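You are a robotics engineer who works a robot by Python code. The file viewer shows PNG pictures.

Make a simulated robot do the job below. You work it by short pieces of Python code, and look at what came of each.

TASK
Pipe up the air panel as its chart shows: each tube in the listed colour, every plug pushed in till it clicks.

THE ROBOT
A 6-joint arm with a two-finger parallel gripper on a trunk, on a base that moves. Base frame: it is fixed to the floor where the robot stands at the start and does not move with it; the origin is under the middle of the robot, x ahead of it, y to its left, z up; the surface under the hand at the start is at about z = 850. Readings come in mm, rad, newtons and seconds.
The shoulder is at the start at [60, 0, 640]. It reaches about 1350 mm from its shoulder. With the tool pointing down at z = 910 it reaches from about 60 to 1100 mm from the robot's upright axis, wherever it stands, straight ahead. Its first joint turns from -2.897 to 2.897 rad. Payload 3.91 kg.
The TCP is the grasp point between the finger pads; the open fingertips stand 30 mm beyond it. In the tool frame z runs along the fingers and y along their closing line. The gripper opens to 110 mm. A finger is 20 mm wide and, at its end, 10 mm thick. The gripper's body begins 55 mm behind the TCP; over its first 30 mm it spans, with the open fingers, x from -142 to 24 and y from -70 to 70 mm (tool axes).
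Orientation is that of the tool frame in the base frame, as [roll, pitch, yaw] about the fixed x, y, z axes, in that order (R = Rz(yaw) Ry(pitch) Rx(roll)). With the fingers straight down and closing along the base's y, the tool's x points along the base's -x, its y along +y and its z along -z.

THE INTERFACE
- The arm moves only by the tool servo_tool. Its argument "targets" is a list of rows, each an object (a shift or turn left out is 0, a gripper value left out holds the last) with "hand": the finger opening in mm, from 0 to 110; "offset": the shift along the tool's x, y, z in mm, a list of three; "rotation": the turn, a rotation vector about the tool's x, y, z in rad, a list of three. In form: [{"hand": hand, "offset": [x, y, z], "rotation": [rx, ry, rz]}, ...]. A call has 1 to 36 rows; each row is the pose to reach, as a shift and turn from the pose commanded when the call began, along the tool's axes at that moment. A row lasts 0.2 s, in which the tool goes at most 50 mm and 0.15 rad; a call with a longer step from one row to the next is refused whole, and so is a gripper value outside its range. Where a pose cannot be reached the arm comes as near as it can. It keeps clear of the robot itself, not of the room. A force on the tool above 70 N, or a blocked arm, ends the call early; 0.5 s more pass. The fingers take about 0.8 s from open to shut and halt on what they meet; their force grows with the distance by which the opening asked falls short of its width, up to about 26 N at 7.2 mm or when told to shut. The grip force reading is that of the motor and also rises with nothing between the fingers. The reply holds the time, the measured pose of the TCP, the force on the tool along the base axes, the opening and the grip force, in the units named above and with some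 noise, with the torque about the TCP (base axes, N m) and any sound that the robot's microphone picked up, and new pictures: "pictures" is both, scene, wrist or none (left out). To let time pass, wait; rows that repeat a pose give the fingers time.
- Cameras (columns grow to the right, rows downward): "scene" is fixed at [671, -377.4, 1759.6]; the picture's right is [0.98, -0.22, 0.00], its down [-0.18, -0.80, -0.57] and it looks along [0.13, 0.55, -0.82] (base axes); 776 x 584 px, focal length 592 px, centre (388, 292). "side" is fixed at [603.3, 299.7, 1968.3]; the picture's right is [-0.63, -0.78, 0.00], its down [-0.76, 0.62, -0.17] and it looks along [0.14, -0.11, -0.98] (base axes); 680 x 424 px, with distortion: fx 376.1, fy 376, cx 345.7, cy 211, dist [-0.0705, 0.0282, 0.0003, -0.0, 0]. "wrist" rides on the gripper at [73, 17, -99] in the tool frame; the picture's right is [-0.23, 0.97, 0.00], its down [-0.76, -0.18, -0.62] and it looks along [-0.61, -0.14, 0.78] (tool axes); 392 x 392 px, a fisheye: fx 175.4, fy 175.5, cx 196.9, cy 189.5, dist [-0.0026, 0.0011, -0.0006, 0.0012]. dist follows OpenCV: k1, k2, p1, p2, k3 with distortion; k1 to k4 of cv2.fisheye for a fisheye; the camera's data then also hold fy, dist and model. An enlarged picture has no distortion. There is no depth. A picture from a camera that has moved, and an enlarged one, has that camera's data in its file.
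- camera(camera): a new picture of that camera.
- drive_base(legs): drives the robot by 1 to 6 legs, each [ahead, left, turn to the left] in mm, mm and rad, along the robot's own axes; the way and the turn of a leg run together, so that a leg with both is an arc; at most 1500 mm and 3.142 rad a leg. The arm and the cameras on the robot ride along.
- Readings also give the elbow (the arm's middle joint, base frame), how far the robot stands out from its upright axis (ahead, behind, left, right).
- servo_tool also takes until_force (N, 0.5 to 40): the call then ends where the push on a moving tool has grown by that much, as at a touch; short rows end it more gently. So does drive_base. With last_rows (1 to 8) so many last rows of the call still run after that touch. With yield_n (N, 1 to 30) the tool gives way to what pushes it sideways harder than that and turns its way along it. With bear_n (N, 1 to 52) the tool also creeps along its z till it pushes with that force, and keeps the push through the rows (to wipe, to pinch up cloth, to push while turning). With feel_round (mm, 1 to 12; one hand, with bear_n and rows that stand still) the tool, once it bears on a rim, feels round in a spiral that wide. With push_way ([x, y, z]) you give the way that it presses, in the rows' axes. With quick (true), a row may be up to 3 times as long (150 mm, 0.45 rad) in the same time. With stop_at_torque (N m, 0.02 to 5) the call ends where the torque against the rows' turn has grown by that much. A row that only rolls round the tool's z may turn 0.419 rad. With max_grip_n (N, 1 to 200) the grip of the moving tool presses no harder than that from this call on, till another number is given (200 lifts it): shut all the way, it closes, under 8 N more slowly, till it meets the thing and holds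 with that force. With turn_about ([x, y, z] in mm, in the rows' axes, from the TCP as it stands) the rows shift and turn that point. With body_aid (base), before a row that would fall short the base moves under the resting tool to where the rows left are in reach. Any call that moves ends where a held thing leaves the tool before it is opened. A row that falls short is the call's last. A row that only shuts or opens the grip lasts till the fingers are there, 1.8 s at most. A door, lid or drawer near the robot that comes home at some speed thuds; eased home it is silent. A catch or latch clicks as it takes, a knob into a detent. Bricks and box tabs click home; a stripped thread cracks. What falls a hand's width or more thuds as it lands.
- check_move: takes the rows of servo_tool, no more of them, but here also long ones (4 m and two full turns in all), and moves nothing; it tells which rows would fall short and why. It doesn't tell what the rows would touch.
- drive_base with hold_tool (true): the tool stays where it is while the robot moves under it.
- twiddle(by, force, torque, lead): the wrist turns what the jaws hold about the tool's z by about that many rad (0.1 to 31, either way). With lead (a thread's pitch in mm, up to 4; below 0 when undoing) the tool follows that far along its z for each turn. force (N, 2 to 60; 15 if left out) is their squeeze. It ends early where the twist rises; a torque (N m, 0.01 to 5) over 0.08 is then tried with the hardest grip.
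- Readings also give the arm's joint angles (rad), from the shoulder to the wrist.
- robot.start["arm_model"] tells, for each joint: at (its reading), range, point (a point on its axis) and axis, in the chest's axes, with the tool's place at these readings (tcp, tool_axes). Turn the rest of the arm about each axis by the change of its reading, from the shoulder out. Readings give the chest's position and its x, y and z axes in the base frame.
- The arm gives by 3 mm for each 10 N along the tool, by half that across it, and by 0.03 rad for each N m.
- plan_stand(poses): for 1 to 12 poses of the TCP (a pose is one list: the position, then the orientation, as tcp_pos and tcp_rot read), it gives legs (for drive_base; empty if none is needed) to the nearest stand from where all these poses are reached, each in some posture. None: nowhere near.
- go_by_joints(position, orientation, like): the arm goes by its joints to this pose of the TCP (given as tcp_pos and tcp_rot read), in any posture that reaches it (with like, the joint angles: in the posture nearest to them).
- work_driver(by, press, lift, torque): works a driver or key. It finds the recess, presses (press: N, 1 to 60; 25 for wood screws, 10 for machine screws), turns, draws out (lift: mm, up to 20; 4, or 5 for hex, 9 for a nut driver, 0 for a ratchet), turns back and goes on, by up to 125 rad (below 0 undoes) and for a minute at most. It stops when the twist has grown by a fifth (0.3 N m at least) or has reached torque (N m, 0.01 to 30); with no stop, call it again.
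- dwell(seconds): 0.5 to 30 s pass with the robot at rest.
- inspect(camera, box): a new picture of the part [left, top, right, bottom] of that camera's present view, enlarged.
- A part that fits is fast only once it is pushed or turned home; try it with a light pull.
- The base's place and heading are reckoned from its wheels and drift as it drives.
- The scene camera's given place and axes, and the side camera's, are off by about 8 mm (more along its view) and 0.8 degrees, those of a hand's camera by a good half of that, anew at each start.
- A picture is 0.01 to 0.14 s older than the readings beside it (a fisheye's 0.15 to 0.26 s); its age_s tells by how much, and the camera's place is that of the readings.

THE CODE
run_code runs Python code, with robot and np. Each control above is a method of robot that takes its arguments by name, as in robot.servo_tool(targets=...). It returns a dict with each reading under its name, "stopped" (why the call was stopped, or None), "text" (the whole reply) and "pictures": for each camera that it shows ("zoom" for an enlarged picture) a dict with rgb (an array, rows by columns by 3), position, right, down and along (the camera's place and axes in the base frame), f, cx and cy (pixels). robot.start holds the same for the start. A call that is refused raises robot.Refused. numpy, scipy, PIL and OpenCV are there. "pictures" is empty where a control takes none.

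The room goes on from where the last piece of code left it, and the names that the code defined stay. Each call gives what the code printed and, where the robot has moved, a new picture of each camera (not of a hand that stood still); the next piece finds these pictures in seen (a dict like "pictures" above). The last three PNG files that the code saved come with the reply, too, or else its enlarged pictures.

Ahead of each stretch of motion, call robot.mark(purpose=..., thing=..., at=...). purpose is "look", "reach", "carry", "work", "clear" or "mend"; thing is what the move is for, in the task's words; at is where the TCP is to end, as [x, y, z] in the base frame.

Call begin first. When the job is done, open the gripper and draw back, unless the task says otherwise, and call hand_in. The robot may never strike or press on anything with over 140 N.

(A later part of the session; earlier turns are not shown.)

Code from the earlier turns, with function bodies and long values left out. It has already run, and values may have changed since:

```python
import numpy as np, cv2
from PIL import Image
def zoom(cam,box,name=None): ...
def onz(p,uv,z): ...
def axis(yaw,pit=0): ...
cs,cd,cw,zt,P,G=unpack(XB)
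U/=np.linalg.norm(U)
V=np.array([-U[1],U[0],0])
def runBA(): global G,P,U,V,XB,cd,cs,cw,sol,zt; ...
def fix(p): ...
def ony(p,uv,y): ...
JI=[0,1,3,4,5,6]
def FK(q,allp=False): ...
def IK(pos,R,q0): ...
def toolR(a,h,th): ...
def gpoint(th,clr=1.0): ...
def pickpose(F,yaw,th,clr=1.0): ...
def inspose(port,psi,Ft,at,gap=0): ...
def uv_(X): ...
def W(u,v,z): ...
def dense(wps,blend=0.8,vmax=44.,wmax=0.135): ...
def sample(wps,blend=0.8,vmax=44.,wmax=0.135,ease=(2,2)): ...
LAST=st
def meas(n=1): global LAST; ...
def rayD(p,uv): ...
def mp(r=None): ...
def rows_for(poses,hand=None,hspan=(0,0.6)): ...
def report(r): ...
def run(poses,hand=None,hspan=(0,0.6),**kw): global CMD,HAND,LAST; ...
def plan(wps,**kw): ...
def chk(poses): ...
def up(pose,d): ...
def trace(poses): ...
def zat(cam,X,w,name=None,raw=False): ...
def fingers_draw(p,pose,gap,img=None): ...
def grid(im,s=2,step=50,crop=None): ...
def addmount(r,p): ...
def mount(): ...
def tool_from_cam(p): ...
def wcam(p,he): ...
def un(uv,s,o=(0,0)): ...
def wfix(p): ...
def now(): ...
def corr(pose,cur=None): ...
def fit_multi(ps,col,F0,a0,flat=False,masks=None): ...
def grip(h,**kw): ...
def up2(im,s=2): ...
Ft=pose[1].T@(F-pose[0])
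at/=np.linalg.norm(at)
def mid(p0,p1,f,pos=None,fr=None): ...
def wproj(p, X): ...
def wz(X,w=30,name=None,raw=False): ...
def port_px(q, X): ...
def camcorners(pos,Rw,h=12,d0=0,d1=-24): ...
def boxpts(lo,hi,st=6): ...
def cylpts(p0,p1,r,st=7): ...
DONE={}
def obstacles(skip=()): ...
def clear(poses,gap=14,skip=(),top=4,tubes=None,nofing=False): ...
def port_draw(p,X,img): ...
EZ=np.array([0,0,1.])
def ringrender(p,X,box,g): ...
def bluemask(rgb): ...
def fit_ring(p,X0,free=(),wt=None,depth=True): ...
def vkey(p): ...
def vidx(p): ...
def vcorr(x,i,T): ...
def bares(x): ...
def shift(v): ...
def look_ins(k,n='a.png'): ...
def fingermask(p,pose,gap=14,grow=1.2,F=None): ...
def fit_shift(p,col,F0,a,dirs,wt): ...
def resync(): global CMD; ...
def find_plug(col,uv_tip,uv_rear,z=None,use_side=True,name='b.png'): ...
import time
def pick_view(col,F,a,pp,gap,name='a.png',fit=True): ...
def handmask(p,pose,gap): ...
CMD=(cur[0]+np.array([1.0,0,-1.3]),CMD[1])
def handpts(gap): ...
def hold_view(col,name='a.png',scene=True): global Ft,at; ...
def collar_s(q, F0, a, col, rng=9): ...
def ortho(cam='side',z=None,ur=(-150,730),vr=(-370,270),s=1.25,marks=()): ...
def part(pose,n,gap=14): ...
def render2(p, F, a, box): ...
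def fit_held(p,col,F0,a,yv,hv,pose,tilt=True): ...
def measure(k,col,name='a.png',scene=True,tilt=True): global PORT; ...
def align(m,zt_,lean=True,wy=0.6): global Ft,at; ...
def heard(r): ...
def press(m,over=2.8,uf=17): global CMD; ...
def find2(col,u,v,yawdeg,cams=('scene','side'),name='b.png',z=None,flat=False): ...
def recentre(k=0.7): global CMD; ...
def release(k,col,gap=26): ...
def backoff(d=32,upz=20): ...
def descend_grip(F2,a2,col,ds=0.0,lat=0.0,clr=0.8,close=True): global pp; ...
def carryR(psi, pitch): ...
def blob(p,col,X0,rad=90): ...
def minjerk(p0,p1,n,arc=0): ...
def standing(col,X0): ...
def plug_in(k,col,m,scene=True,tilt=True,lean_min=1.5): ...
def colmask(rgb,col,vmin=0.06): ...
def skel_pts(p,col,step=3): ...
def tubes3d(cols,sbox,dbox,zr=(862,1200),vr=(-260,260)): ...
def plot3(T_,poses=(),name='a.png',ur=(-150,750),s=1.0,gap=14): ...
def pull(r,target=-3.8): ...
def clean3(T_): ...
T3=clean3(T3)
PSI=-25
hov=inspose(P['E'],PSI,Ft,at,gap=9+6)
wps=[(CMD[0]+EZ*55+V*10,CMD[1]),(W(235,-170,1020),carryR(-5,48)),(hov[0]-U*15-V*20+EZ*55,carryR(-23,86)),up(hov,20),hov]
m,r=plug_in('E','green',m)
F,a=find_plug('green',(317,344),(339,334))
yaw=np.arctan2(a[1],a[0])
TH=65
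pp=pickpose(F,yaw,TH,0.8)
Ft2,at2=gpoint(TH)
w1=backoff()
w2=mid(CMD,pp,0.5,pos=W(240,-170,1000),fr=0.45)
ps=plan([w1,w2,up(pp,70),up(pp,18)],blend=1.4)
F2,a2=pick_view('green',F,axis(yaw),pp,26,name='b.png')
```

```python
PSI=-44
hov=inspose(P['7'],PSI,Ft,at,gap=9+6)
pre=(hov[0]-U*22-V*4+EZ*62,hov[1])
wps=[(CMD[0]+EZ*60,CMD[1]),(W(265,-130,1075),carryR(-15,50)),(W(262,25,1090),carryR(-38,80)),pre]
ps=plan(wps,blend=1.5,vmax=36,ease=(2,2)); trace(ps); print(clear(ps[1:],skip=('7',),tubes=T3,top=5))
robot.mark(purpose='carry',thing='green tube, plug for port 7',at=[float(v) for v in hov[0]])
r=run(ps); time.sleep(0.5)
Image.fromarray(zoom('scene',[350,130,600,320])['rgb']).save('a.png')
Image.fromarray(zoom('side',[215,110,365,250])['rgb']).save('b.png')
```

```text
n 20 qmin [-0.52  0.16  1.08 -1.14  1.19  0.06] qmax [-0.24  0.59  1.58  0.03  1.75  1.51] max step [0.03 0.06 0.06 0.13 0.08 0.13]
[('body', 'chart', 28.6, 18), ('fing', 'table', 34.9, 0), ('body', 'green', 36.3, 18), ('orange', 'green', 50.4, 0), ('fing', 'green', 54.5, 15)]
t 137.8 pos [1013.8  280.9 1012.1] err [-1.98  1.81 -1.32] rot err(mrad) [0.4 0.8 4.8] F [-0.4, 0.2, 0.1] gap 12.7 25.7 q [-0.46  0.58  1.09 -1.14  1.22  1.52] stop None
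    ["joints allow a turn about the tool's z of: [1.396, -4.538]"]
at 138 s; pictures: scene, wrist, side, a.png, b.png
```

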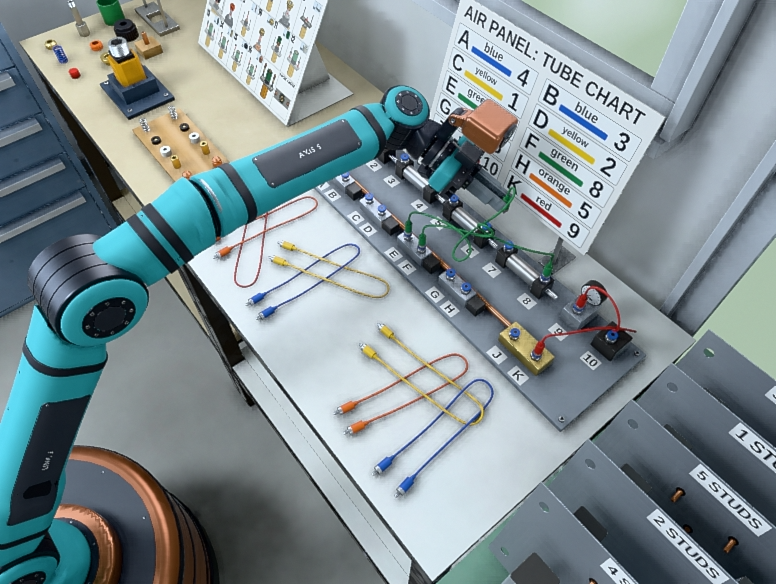

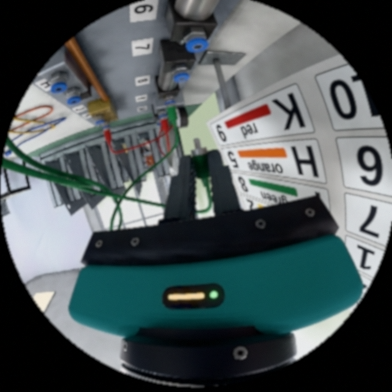

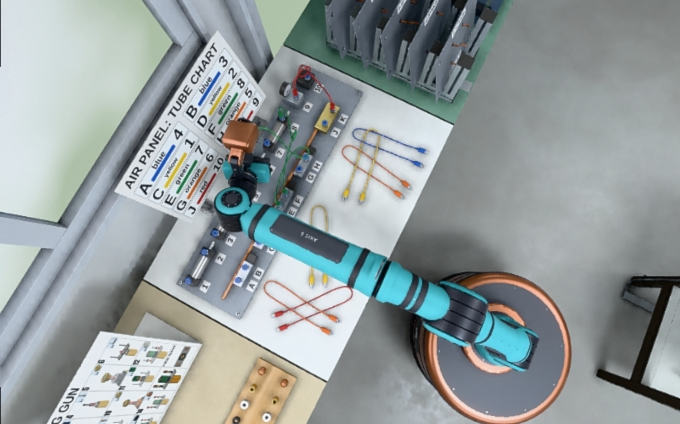

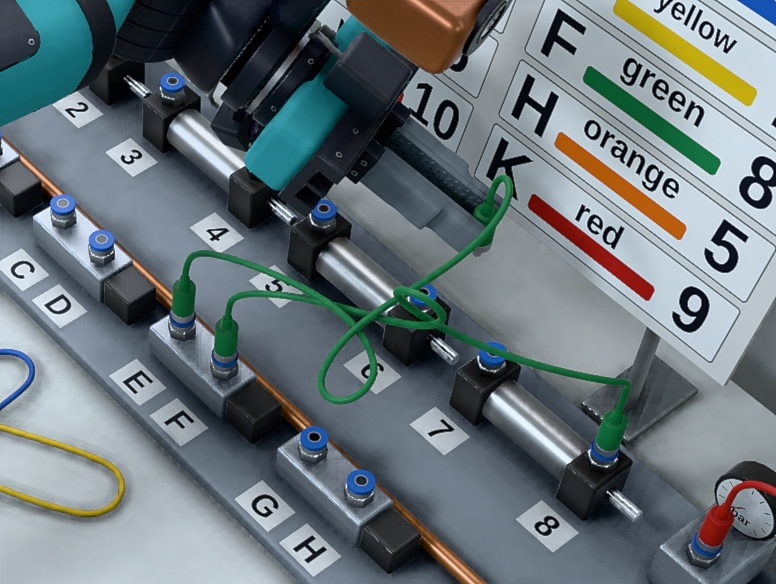

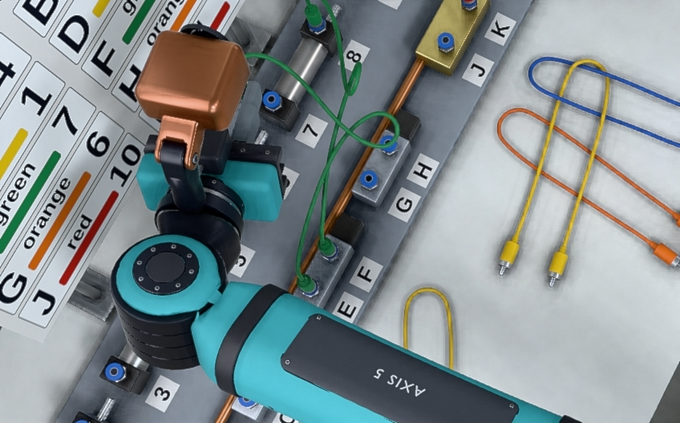

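```python
recentre()
ps=plan([up(hov,22),hov],blend=1.2,vmax=30,ease=(1,3))
r=run(ps); time.sleep(0.3)
m=measure('7','green')
```

```text
t 139.2 pos [1029.   259.9  950.2] err [ 0.52 -0.78 -1.22] rot err(mrad) [0.4 0.8 4.8] F [0.4, 0.1, -0.4] gap 12.7 26.4 q [-0.44  0.59  1.18 -1.18  1.15  1.61] stop None
    ["joints allow a turn about the tool's z of: [1.396, -4.538]"]
slip -0.2 model y,h,z [-0.44 -0.38 16.27]  wrist y,z [ 0.63 16.75]
scene y,h of collar [-0.77  0.66]  h of grip point 0.64 lean in grip 0.1 deg axis [    2.    -0. -1000.]
at 139 s; pictures: scene, wrist, side, a.png
```

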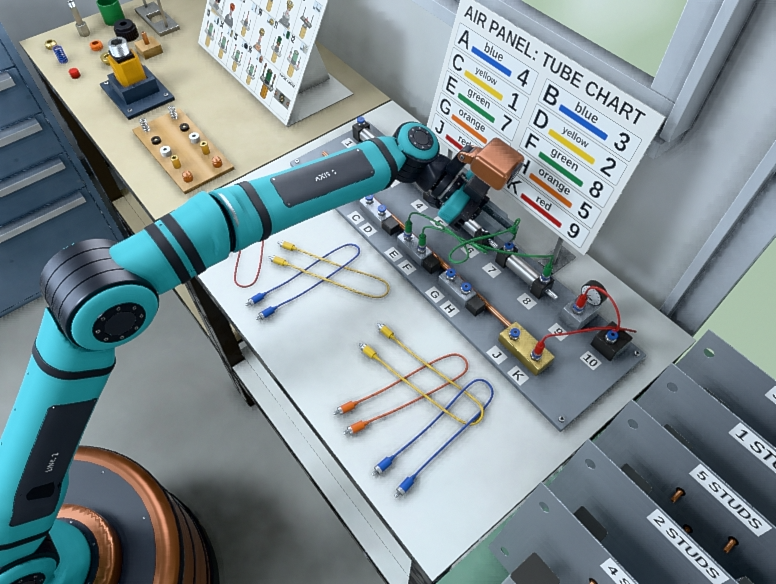

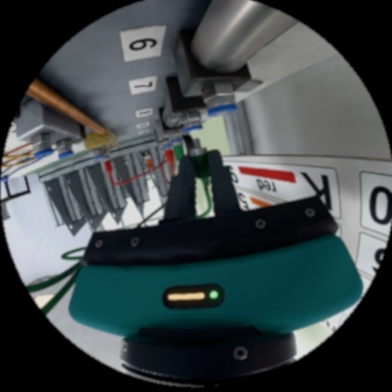

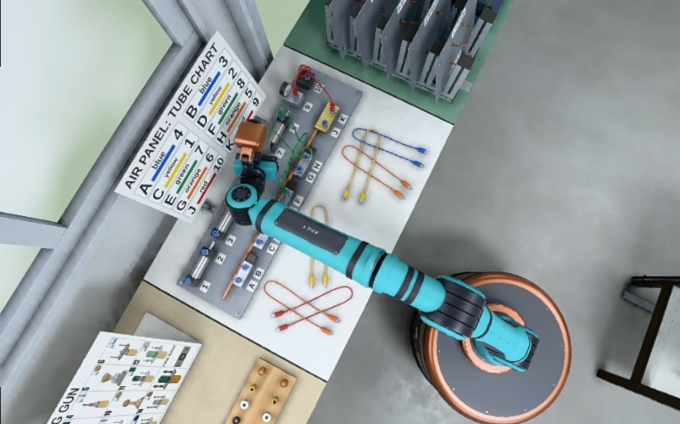

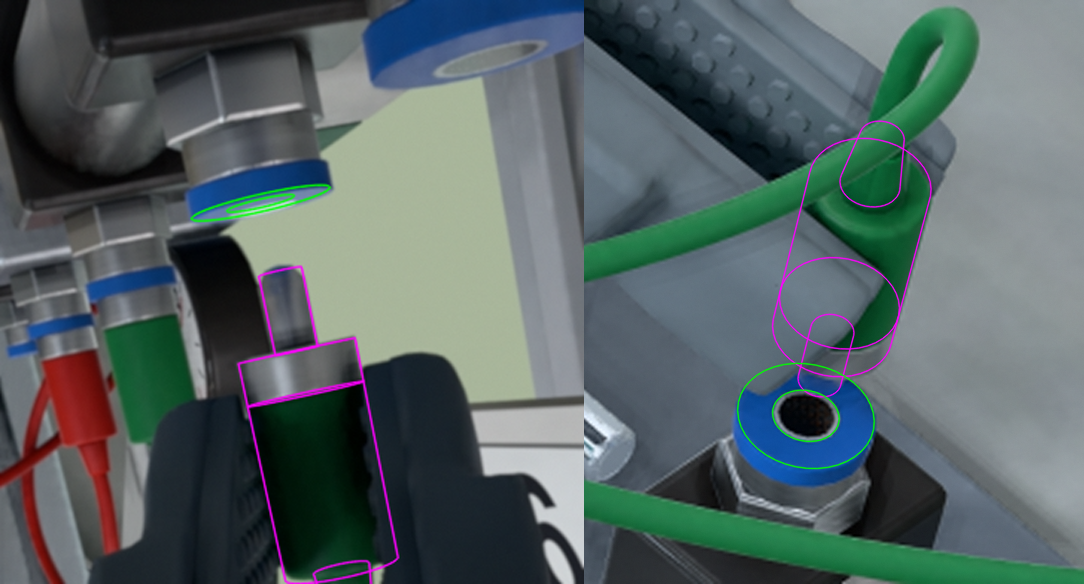

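```python
m['ds']=np.array([0.2,0.3])
m,r=plug_in('7','green',m)
T3,ps_,pd_=tubes3d(['green'],[390,180,580,310],[250,95,345,235],vr=(-120,165)); T3=clean3(T3)
Image.fromarray(ps_['rgb']).save('a.png')
```

```text
t 140.1 pos [1028.5  261.5  945.2] err [ 0.49  0.88 -0.47] rot err(mrad) [-1.  -0.6  4.8] F [0.6, 0.2, 0.3] gap 12.7 26.0 q [-0.44  0.59  1.19 -1.19  1.15  1.62] stop None
    ["joints allow a turn about the tool's z of: [1.396, -4.538]"]
slip 0.0 model y,h,z [-0.43  0.93 10.87]  wrist y,z [-0.04 10.35]
scene y,h of collar [-0.47 -0.22]  h of grip point -0.22 lean in grip 0.0 deg axis [    2.    -2. -1000.]
t 141.9 pos [1029.3  260.7  936.3] err [0.92 0.01 3.78] rot err(mrad) [-5.5 -7.3  3.7] F [-0.8, 0.2, 8.7] gap 12.7 26.1 q [-0.44  0.6   1.2  -1.2   1.15  1.64] stop None
    ["joints allow a turn about the tool's z of: [1.222, -4.538]", 'heard: snap']
torque [-0.18, -0.12, -0.01]
t 142.6 pos [1029.6  260.6  936.3] err [ 1.22 -0.09 -2.47] rot err(mrad) [0.3 5.  3.5] F [-2.1, 1.0, -0.6] gap 12.7 26.0 q [-0.44  0.6   1.19 -1.19  1.15  1.63] stop None
    ["joints allow a turn about the tool's z of: [1.396, -4.538]"]
pull: rose 0.4 for 6.2 commanded
at 143 s; pictures: scene, wrist, side, b.png, c.png, a.png
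```

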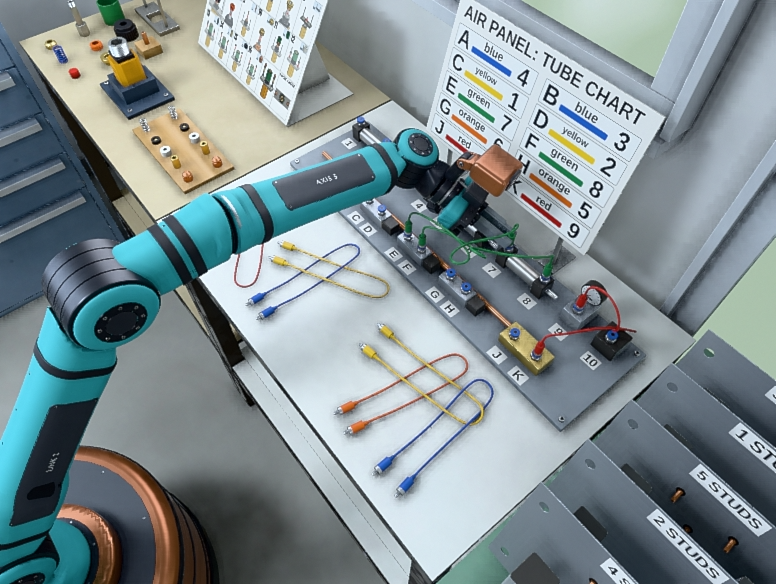

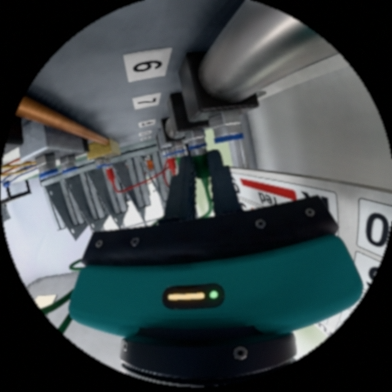

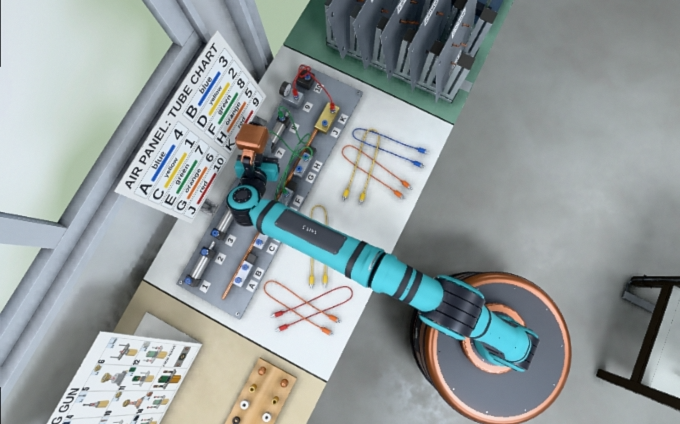

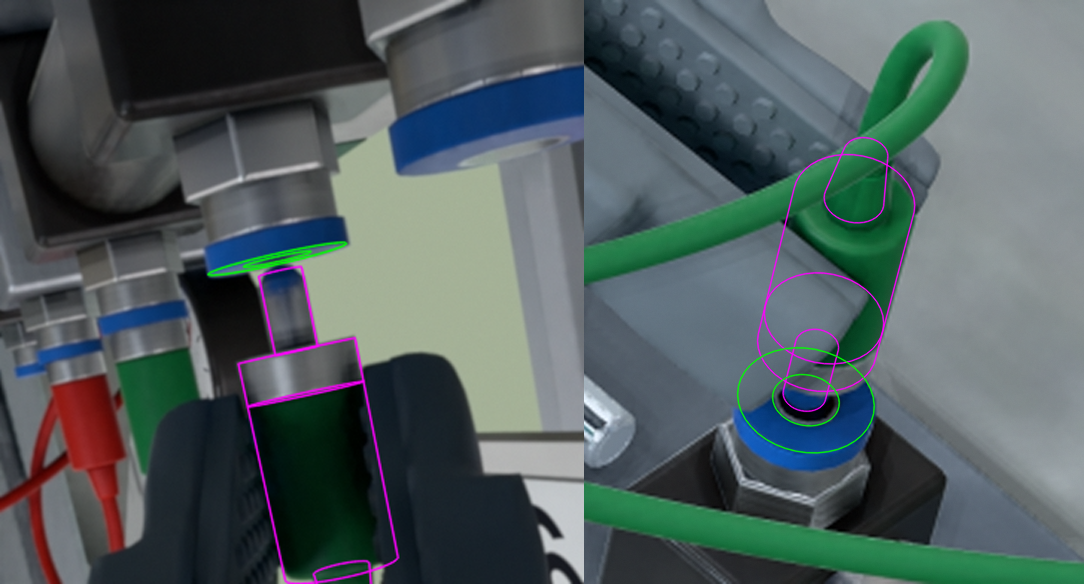

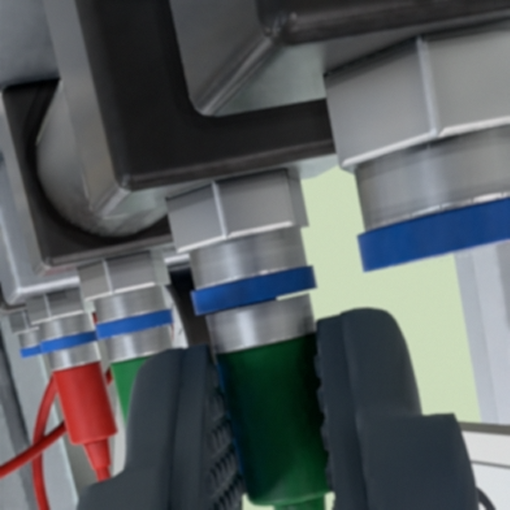

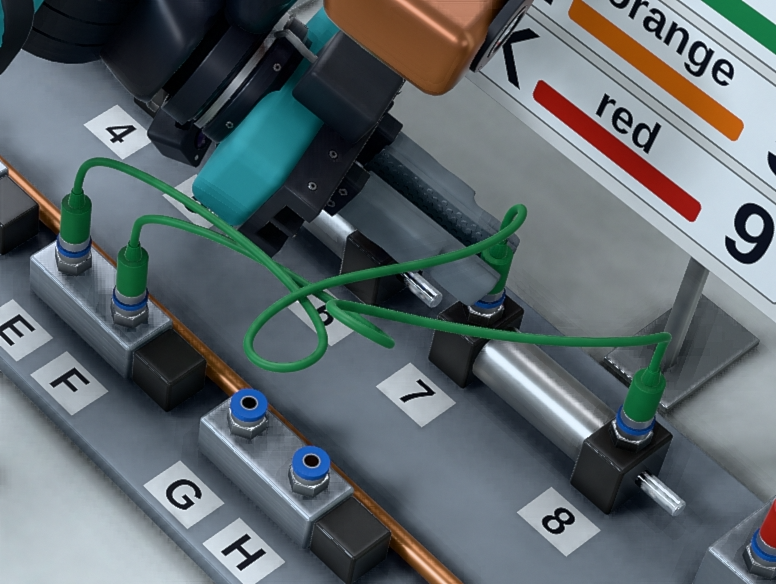

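```python
r=run([shift([0,0,1.2]),shift([0,0,2.2])]); time.sleep(0.3)
Image.fromarray(up2(zoom('wrist',[162,108,234,180])['rgb'],1.3)).save('c.png')
Ft2,at2=gpoint(66)
plot3(T3,[inspose(P['G'],0,Ft2,at2),inspose(P['6'],-45,Ft2,at2)],name='a.png',ur=(50,650),s=1.3)
Image.fromarray(ortho('side')).save('b.png')
```

```text
t 143.2 pos [1029.8  260.4  936.5] err [ 1.42 -0.29 -4.47] rot err(mrad) [3.1 7.9 3.5] F [-2.0, 0.4, -8.9] gap 12.7 26.1 q [-0.43  0.6   1.19 -1.18  1.15  1.62] stop None
    ["joints allow a turn about the tool's z of: [1.396, -4.538]"]
at 143 s; pictures: scene, wrist, side, c.png, a.png, b.png
```

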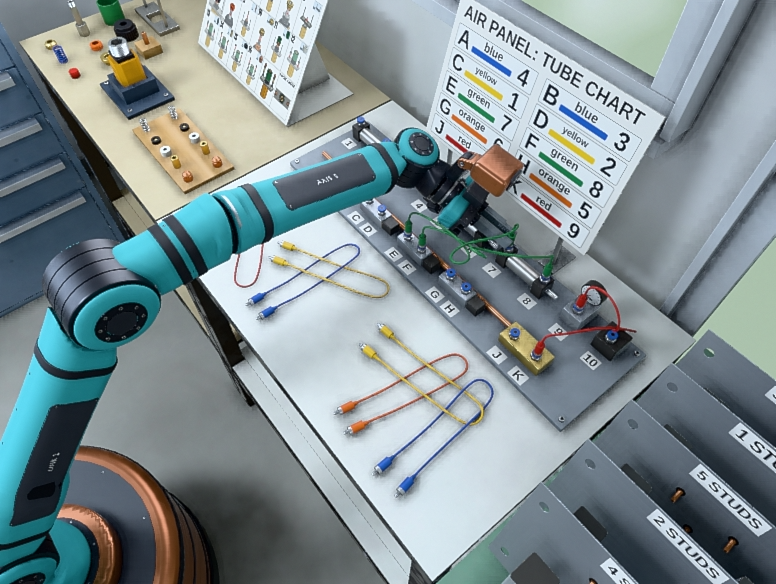

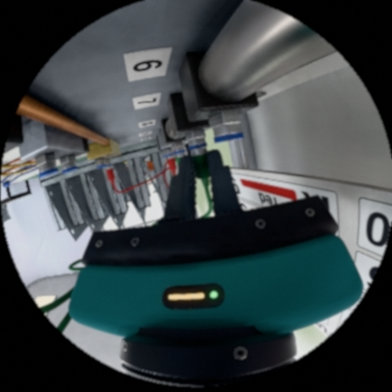

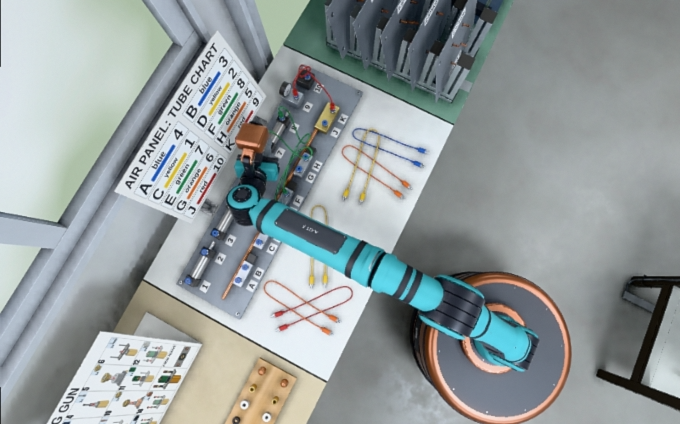

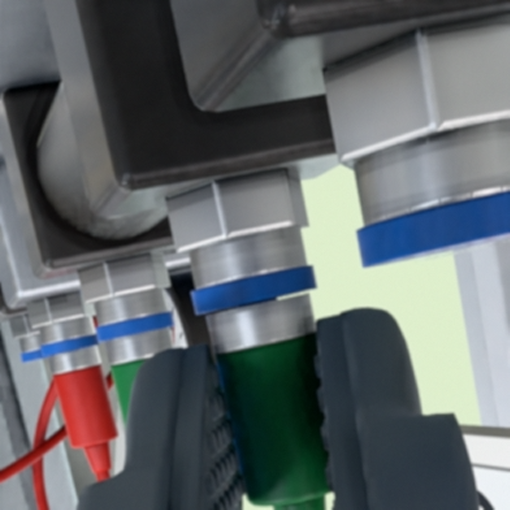

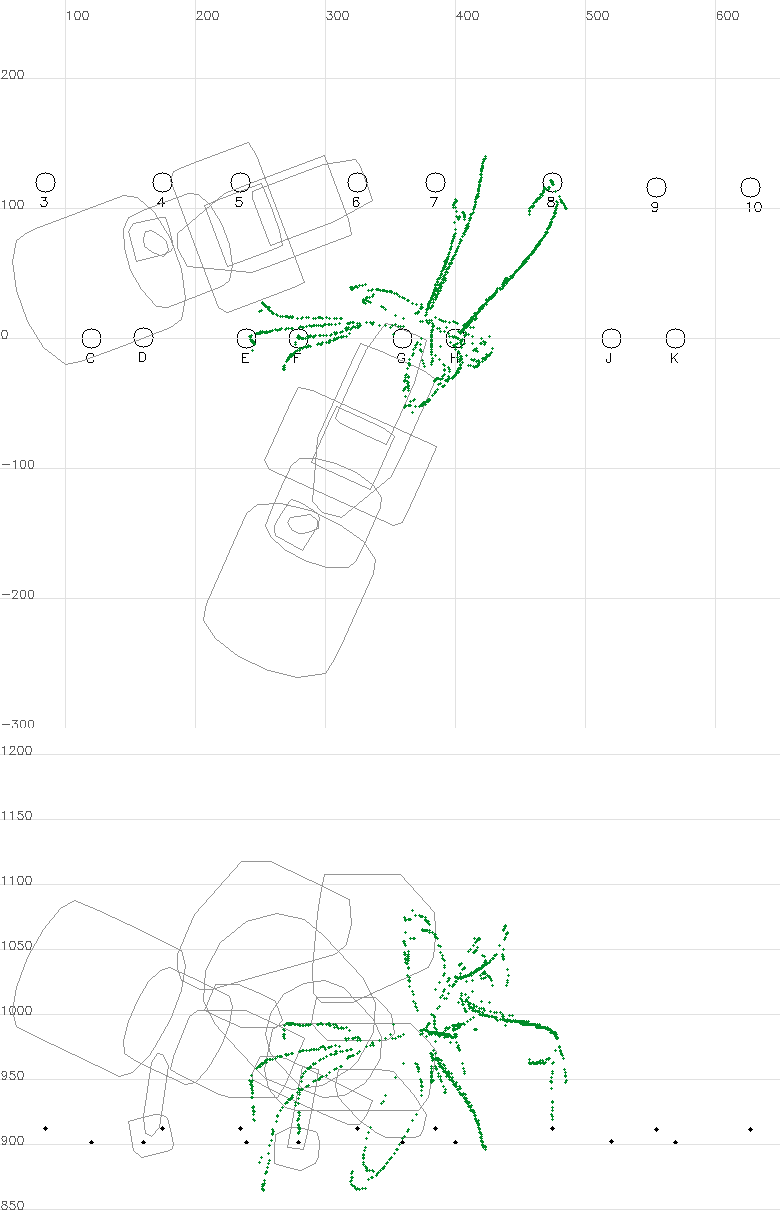

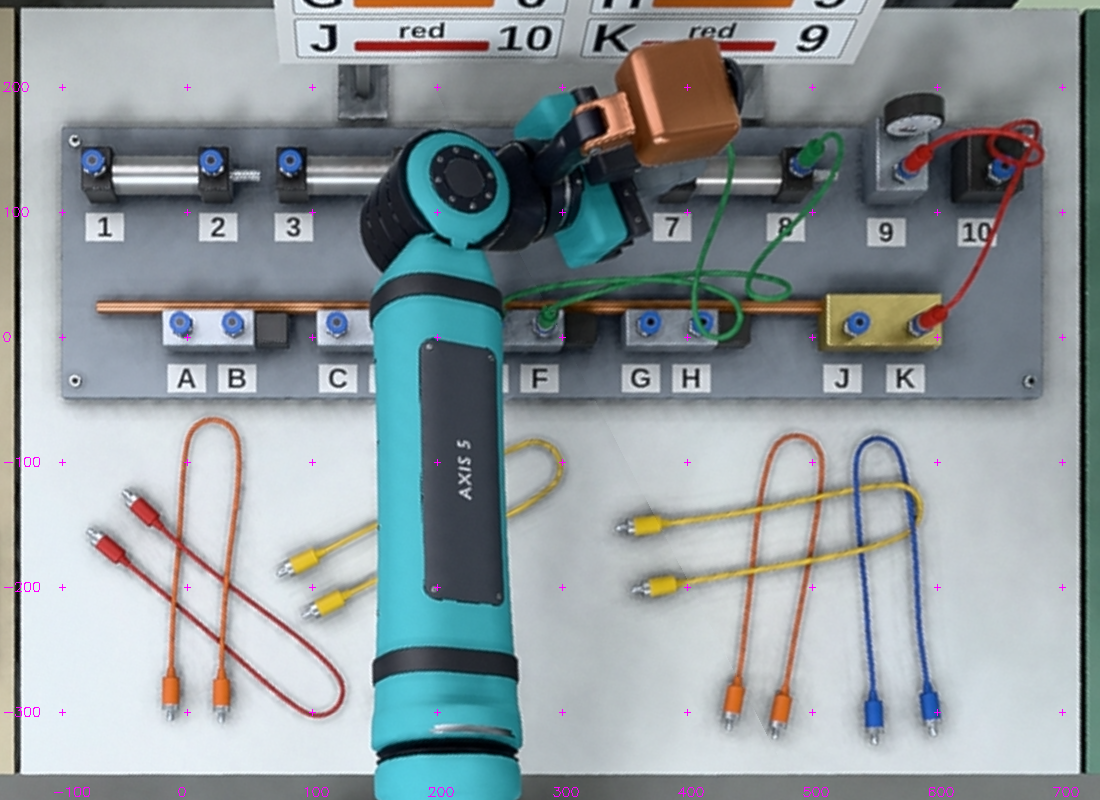

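```python
F,a=find2('orange',*uv_(G['o2a'])[:2],-166)
yaw=np.arctan2(a[1],a[0]); F[2]=zt+7; TH=66; pp=pickpose(F,yaw,TH,0.8)
CMD0=CMD
def release(k,col,gap=26,dz=-1.0):
    DONE[k]=col
    robot.mark(purpose='clear',thing='%s plug in port %s'%(col,k),at=[float(v) for v in CMD[0]])
    r=run([shift([0,0,dz*0.7]),shift([0,0,dz])],hand=gap,hspan=(0,0.01)); recentre(); return r
r=release('7','green',gap=24,dz=-3)
w1=backoff(24,14); w2=(w1[0]+EZ*110-U*45-V*20,CMD[1]); w3=mid(CMD,pp,0.5,pos=W(300,-120,1090),fr=0.3); w4=mid(CMD,pp,0.5,pos=W(420,-280,1010),fr=0.85)
ps=plan([w1,w2,w3,w4,up(pp,60),up(pp,18)],blend=1.4); trace(ps); print(clear(ps[1:],gap=24,tubes=T3,top=6))
robot.mark(purpose='reach',thing='orange tube, first plug',at=[float(v) for v in pp[0]])
r=run(ps,hand=25,hspan=(0.5,0.6))
F2,a2=pick_view('orange',F,axis(yaw),pp,24,name='b.png')
if np.linalg.norm(F2-F)<3: r=descend_grip(F2,a2,'orange',ds=0.7)
```

```text
F [680.21  24.08 856.98] uv [ 432.84 -304.7   856.98] yaw -166.0 pitch -1.0
t 144.0 pos [1030.   260.2  936.7] err [ 1.62 -0.49 -1.27] rot err(mrad) [1.5 1.2 2.9] F [-0.1, 1.0, 0.2] gap 23.9 0.0 q [-0.43  0.6   1.19 -1.19  1.15  1.63] stop None
    ["joints allow a turn about the tool's z of: [1.396, -4.538]"]
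n 21 qmin [-0.51  0.13  1.11 -1.18  1.16 -0.17] qmax [-0.07  0.6   1.62 -0.07  1.72  1.62] max step [0.05 0.08 0.08 0.11 0.07 0.14]
[('body', 'green', 7.6, 0), ('fing', 'port7', 17.3, 0), ('fing', 'table', 18.8, 19), ('fing', 'green', 28.0, 6), ('body', 'chart', 34.5, 0), ('body', 'portF', 36.6, 0)]
t 149.1 pos [704.5  28.6 900.8] err [ 0.38 -1.44  0.33] rot err(mrad) [-5.2 -0.1 -4.4] F [-0.6, 0.1, 0.4] gap 25.0 0.0 q [-0.07  0.24  1.62 -0.07  1.69 -0.16] stop None
    ["joints allow a turn about the tool's z of: [3.142, -2.793]"]
wrist sees plug at [-1.17 -1.19  0.  ] yaw 0.2
t 150.3 pos [702.8  30.7 883.1] err [-1.4  -0.15  0.9 ] rot err(mrad) [-6.4  0.6  1.1] F [1.1, 0.6, 0.0] gap 25.0 0.0 q [-0.07  0.25  1.65 -0.07  1.66 -0.17] stop None
    ["joints allow a turn about the tool's z of: [3.142, -2.793]"]
t 151.0 pos [703.3  30.6 883. ] err [-0.9  -0.25  0.8 ] rot err(mrad) [-6.4  0.6  1.1] F [0.3, 1.0, 0.5] gap 12.7 26.4 q [-0.07  0.25  1.65 -0.07  1.66 -0.17] stop None
    ['mean force: [0.04, 0.13, 0.44]', "joints allow a turn about the tool's z of: [3.142, -2.793]"]
s 0.8999999999999648 Ft [12.37  0.   34.99] nominal [12.15  0.   33.29] theta 65.8625659039165
at 151 s; pictures: scene, wrist, side, b.png, a.png
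```

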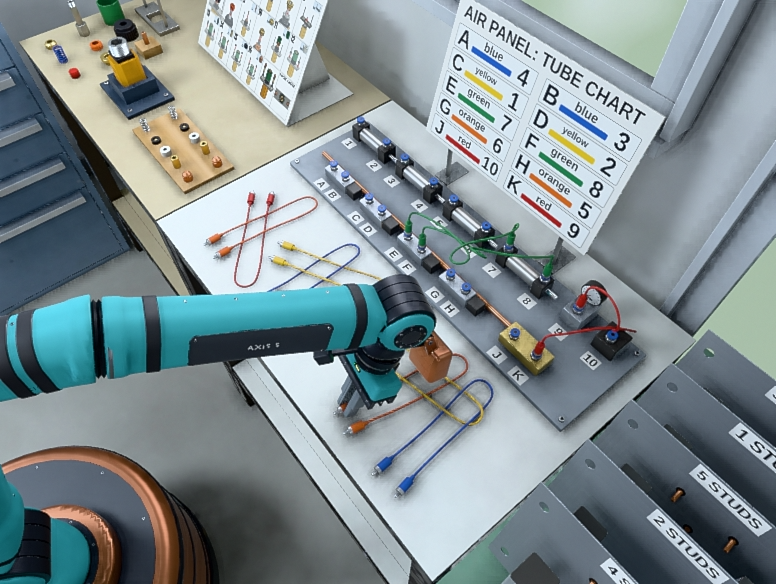

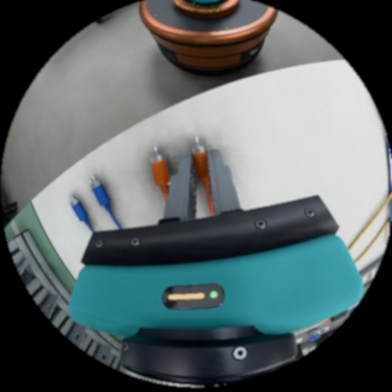

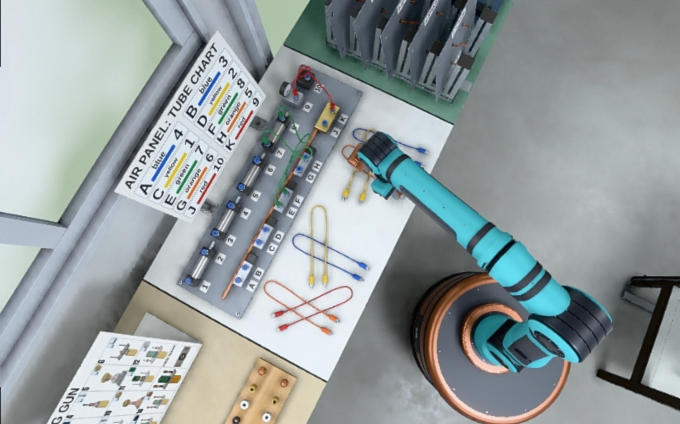

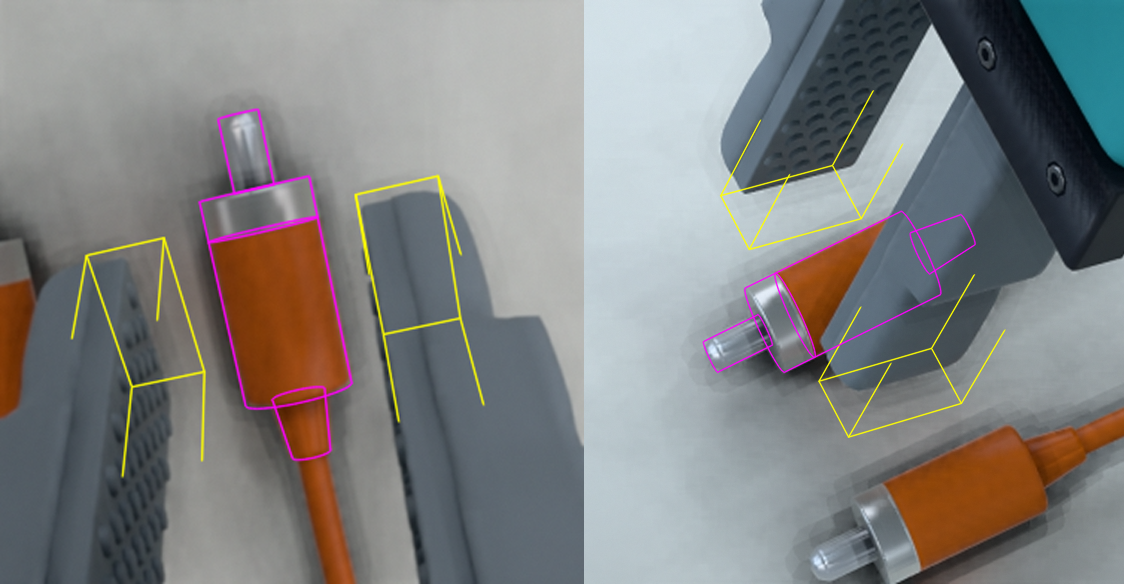

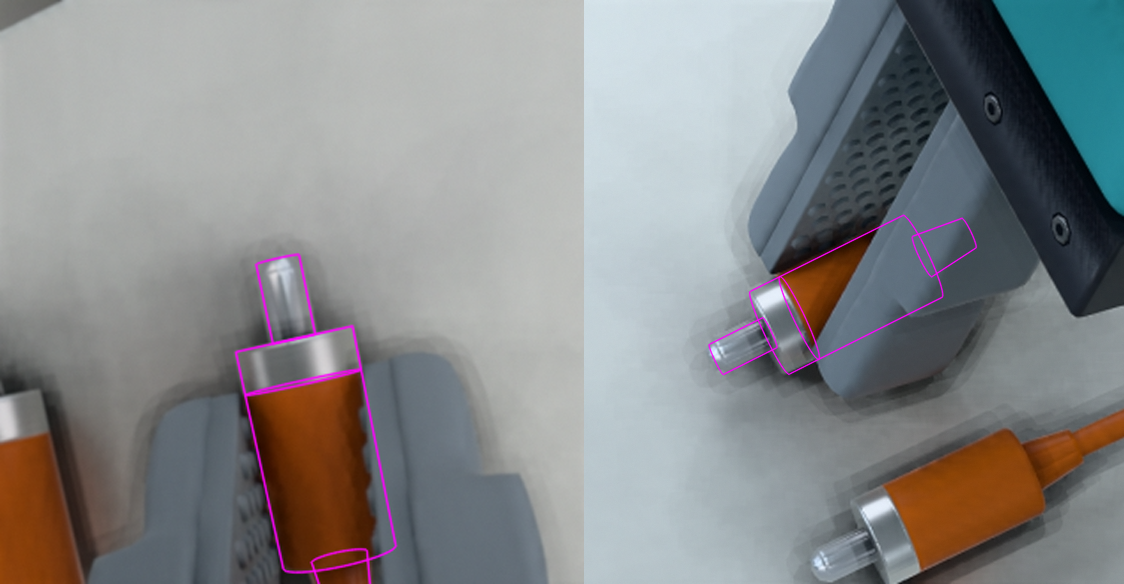

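```python
wps=[(CMD[0]+EZ*18-V*25-U*8,CMD[1]),(W(345,-455,935),carryR(2,10))]
ps=plan(wps,blend=1.0,vmax=28); trace(ps); chk(ps)
robot.mark(purpose='carry',thing='orange tube, plug for port G',at=[float(v) for v in P['G']+[0,0,35]])
r=run(ps); time.sleep(0.4)
Image.fromarray(zoom('side',[320,110,450,240])['rgb']).save('a.png')
Image.fromarray(zoom('scene',[290,300,530,500])['rgb']).save('b.png')
```

```text
n 10 qmin [-0.09 -0.15  1.66 -0.07  1.55 -0.17] qmax [-0.07  0.24  1.98  0.01  1.66  0.05] max step [0.   0.05 0.05 0.01 0.02 0.03]
every row is in reach
t 153.9 pos [508.2  42.1 934.4] err [ 1.11 -0.22 -0.6 ] rot err(mrad) [-0.7  3.2 -0.2] F [-0.3, -0.7, -0.4] gap 12.7 26.2 q [-0.09 -0.15  1.98  0.01  1.55  0.05] stop None
    ["joints allow a turn about the tool's z of: [2.967, -2.967]"]
at 154 s; pictures: scene, wrist, side, a.png, b.png
```

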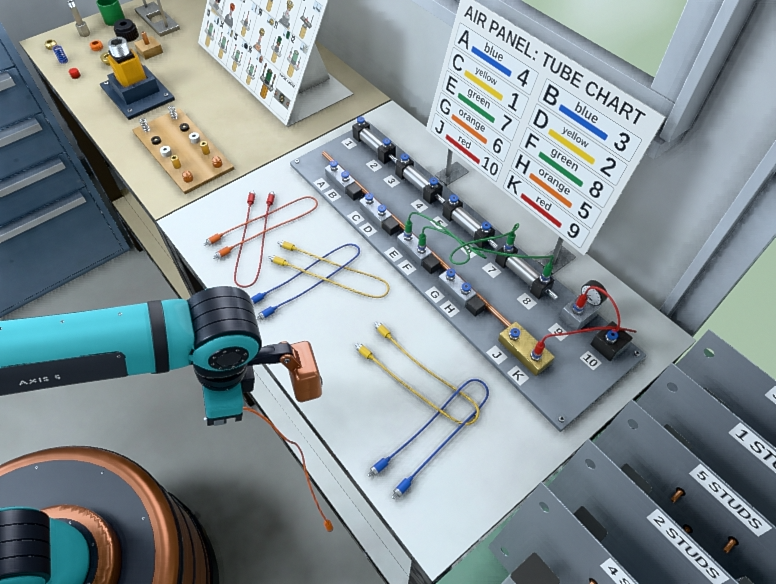

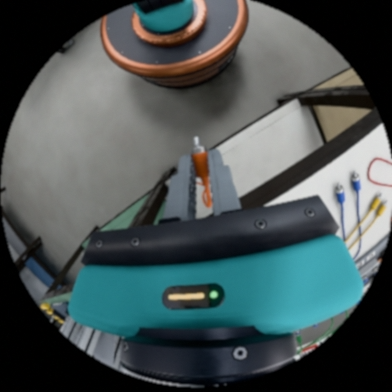

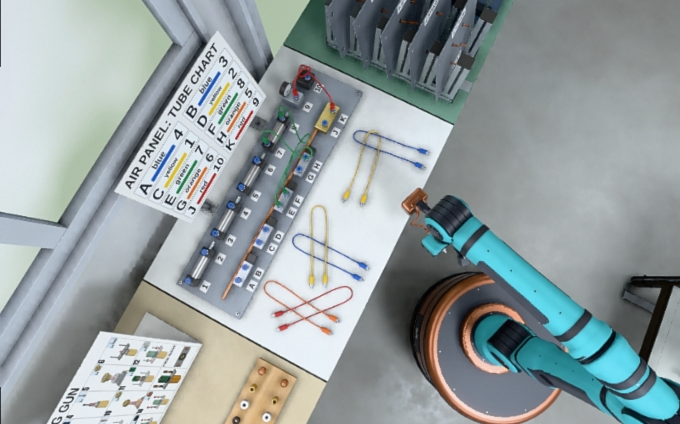

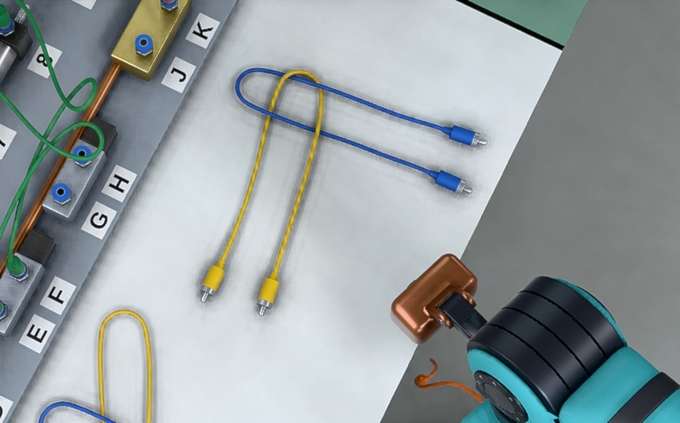

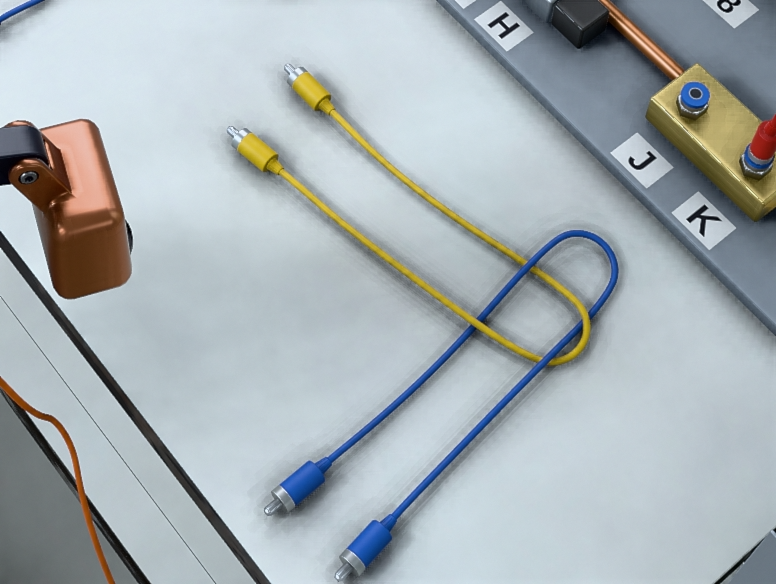

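```python
p1=(W(335,-480,1150),carryR(10,30)); p2=(W(325,-470,1335),carryR(15,45))
ps=plan([p1,p2],blend=2,vmax=40,ease=(3,3)); trace(ps)
r=run(ps)
def track(col,X0,n=10,dt=0.12,wrist=True):
    out=[]
    for i in range(n):
        t0=time.time(); qs=zat('scene',X0,110); a_=blob(qs,col,X0,150)
        if a_ is not None: out.append(uv_(onz(qs,a_,X0[2])))
    return np.array(out)
print(track('orange',W(325,-415,925)))
```

```text
n 14 qmin [-0.1  -0.3   1.33  0.01  1.55 -0.14] qmax [-0.09 -0.16  1.98  0.06  1.71  0.05] max step [0.   0.03 0.08 0.01 0.01 0.02]
t 160.3 pos [ 486.4   55.1 1335.2] err [1.21 0.72 0.2 ] rot err(mrad) [ 3.1 -2.2 -1.3] F [-0.1, -0.1, 0.0] gap 12.7 26.0 q [-0.1  -0.25  1.33  0.06  1.7  -0.14] stop None
    ["joints allow a turn about the tool's z of: [3.142, -2.793]"]
[[ 412.15 -386.53  925.  ]
 [ 415.99 -401.76  925.  ]
 [ 416.   -401.73  925.  ]
 [ 410.39 -408.96  925.  ]
 [ 399.56 -415.    925.  ]
 [ 384.78 -420.21  925.  ]
 [ 366.67 -423.37  925.  ]
 [ 366.67 -423.37  925.  ]
 [ 346.66 -424.71  925.  ]
 [ 326.13 -423.66  925.  ]]
at 161 s; pictures: scene, wrist, side, 488_zoom.png, 489_zoom.png, 490_zoom.png
```

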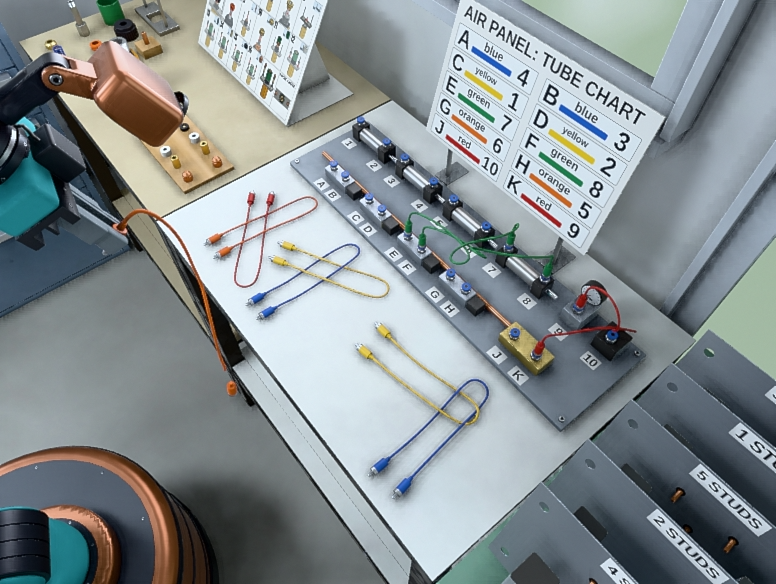

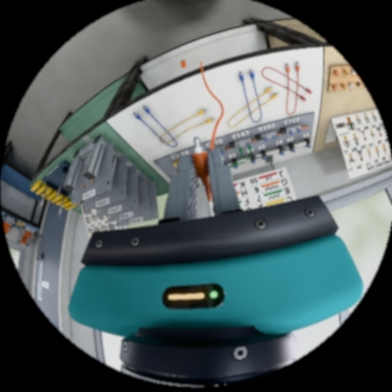

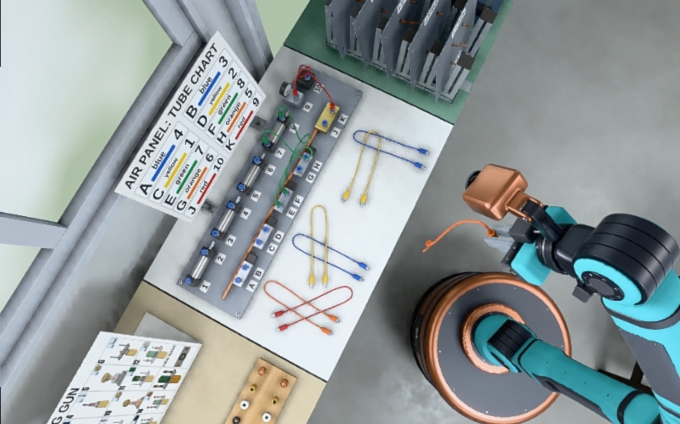

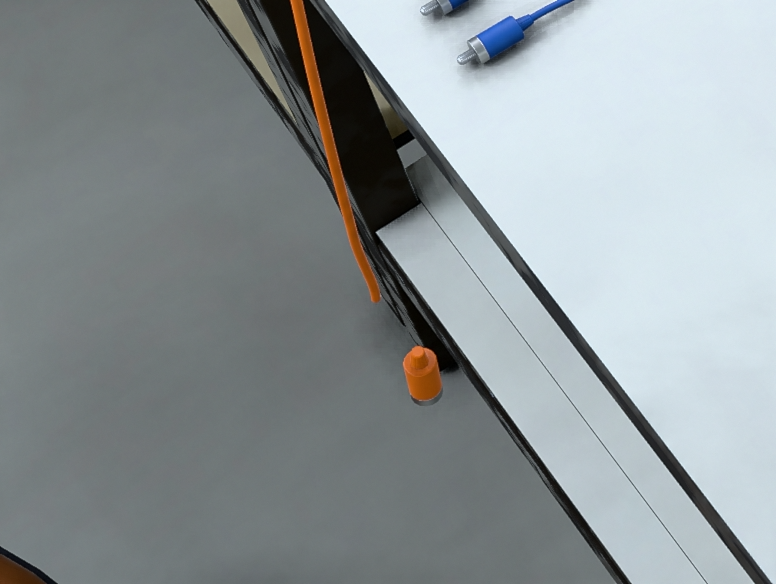

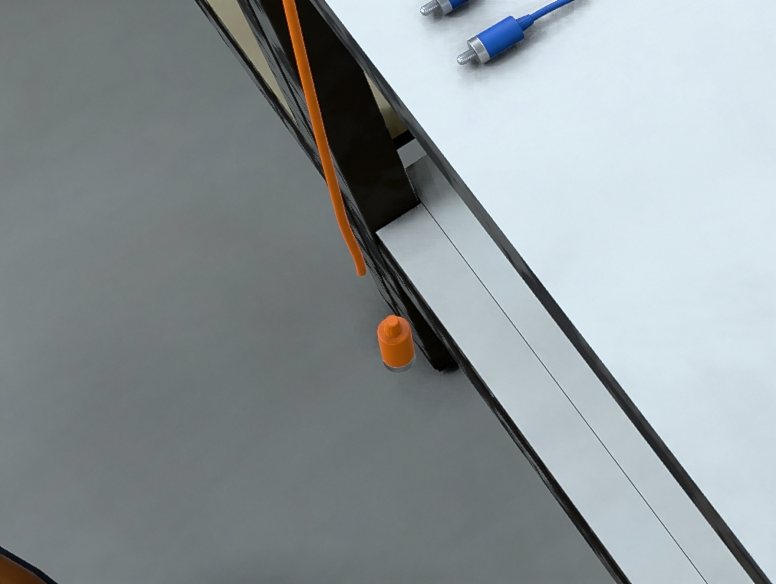

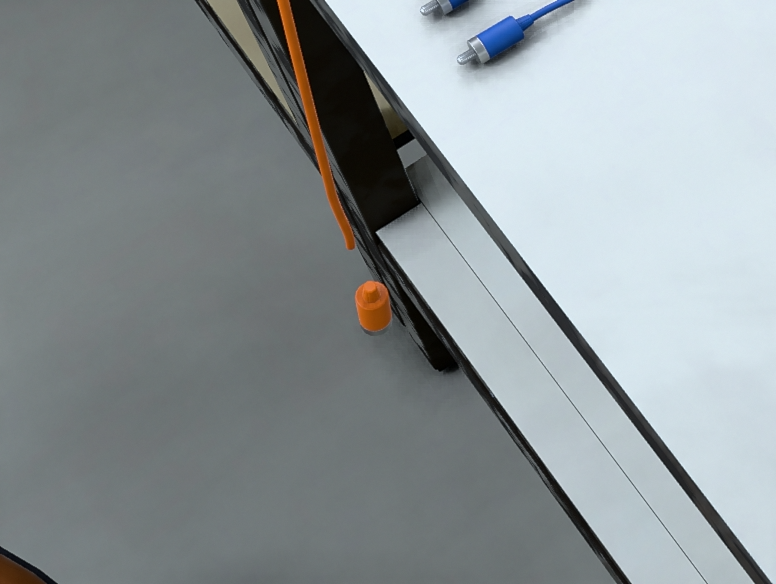

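```python
tg=(W(335,-335,1310),carryR(15,45))
ps=minjerk(CMD,tg,8)+[up(tg,-z) for z in (10,20,29,37,44)]
r=run(ps); time.sleep(0.8)
Image.fromarray(zoom('scene',[250,260,450,420])['rgb']).save('b.png')
Image.fromarray(zoom('side',[320,160,430,270])['rgb']).save('c.png')
```

```text
t 166.5 pos [ 611.9   99.  1265.6] err [-0.45 -1.8  -0.4 ] rot err(mrad) [ 3.1 -2.2 -3.3] F [0.2, -0.1, 0.1] gap 12.7 26.0 q [-0.17 -0.1   1.34  0.04  1.54 -0.09] stop None
    ["joints allow a turn about the tool's z of: [2.967, -2.793]"]
at 168 s; pictures: scene, wrist, side, b.png, c.png
```

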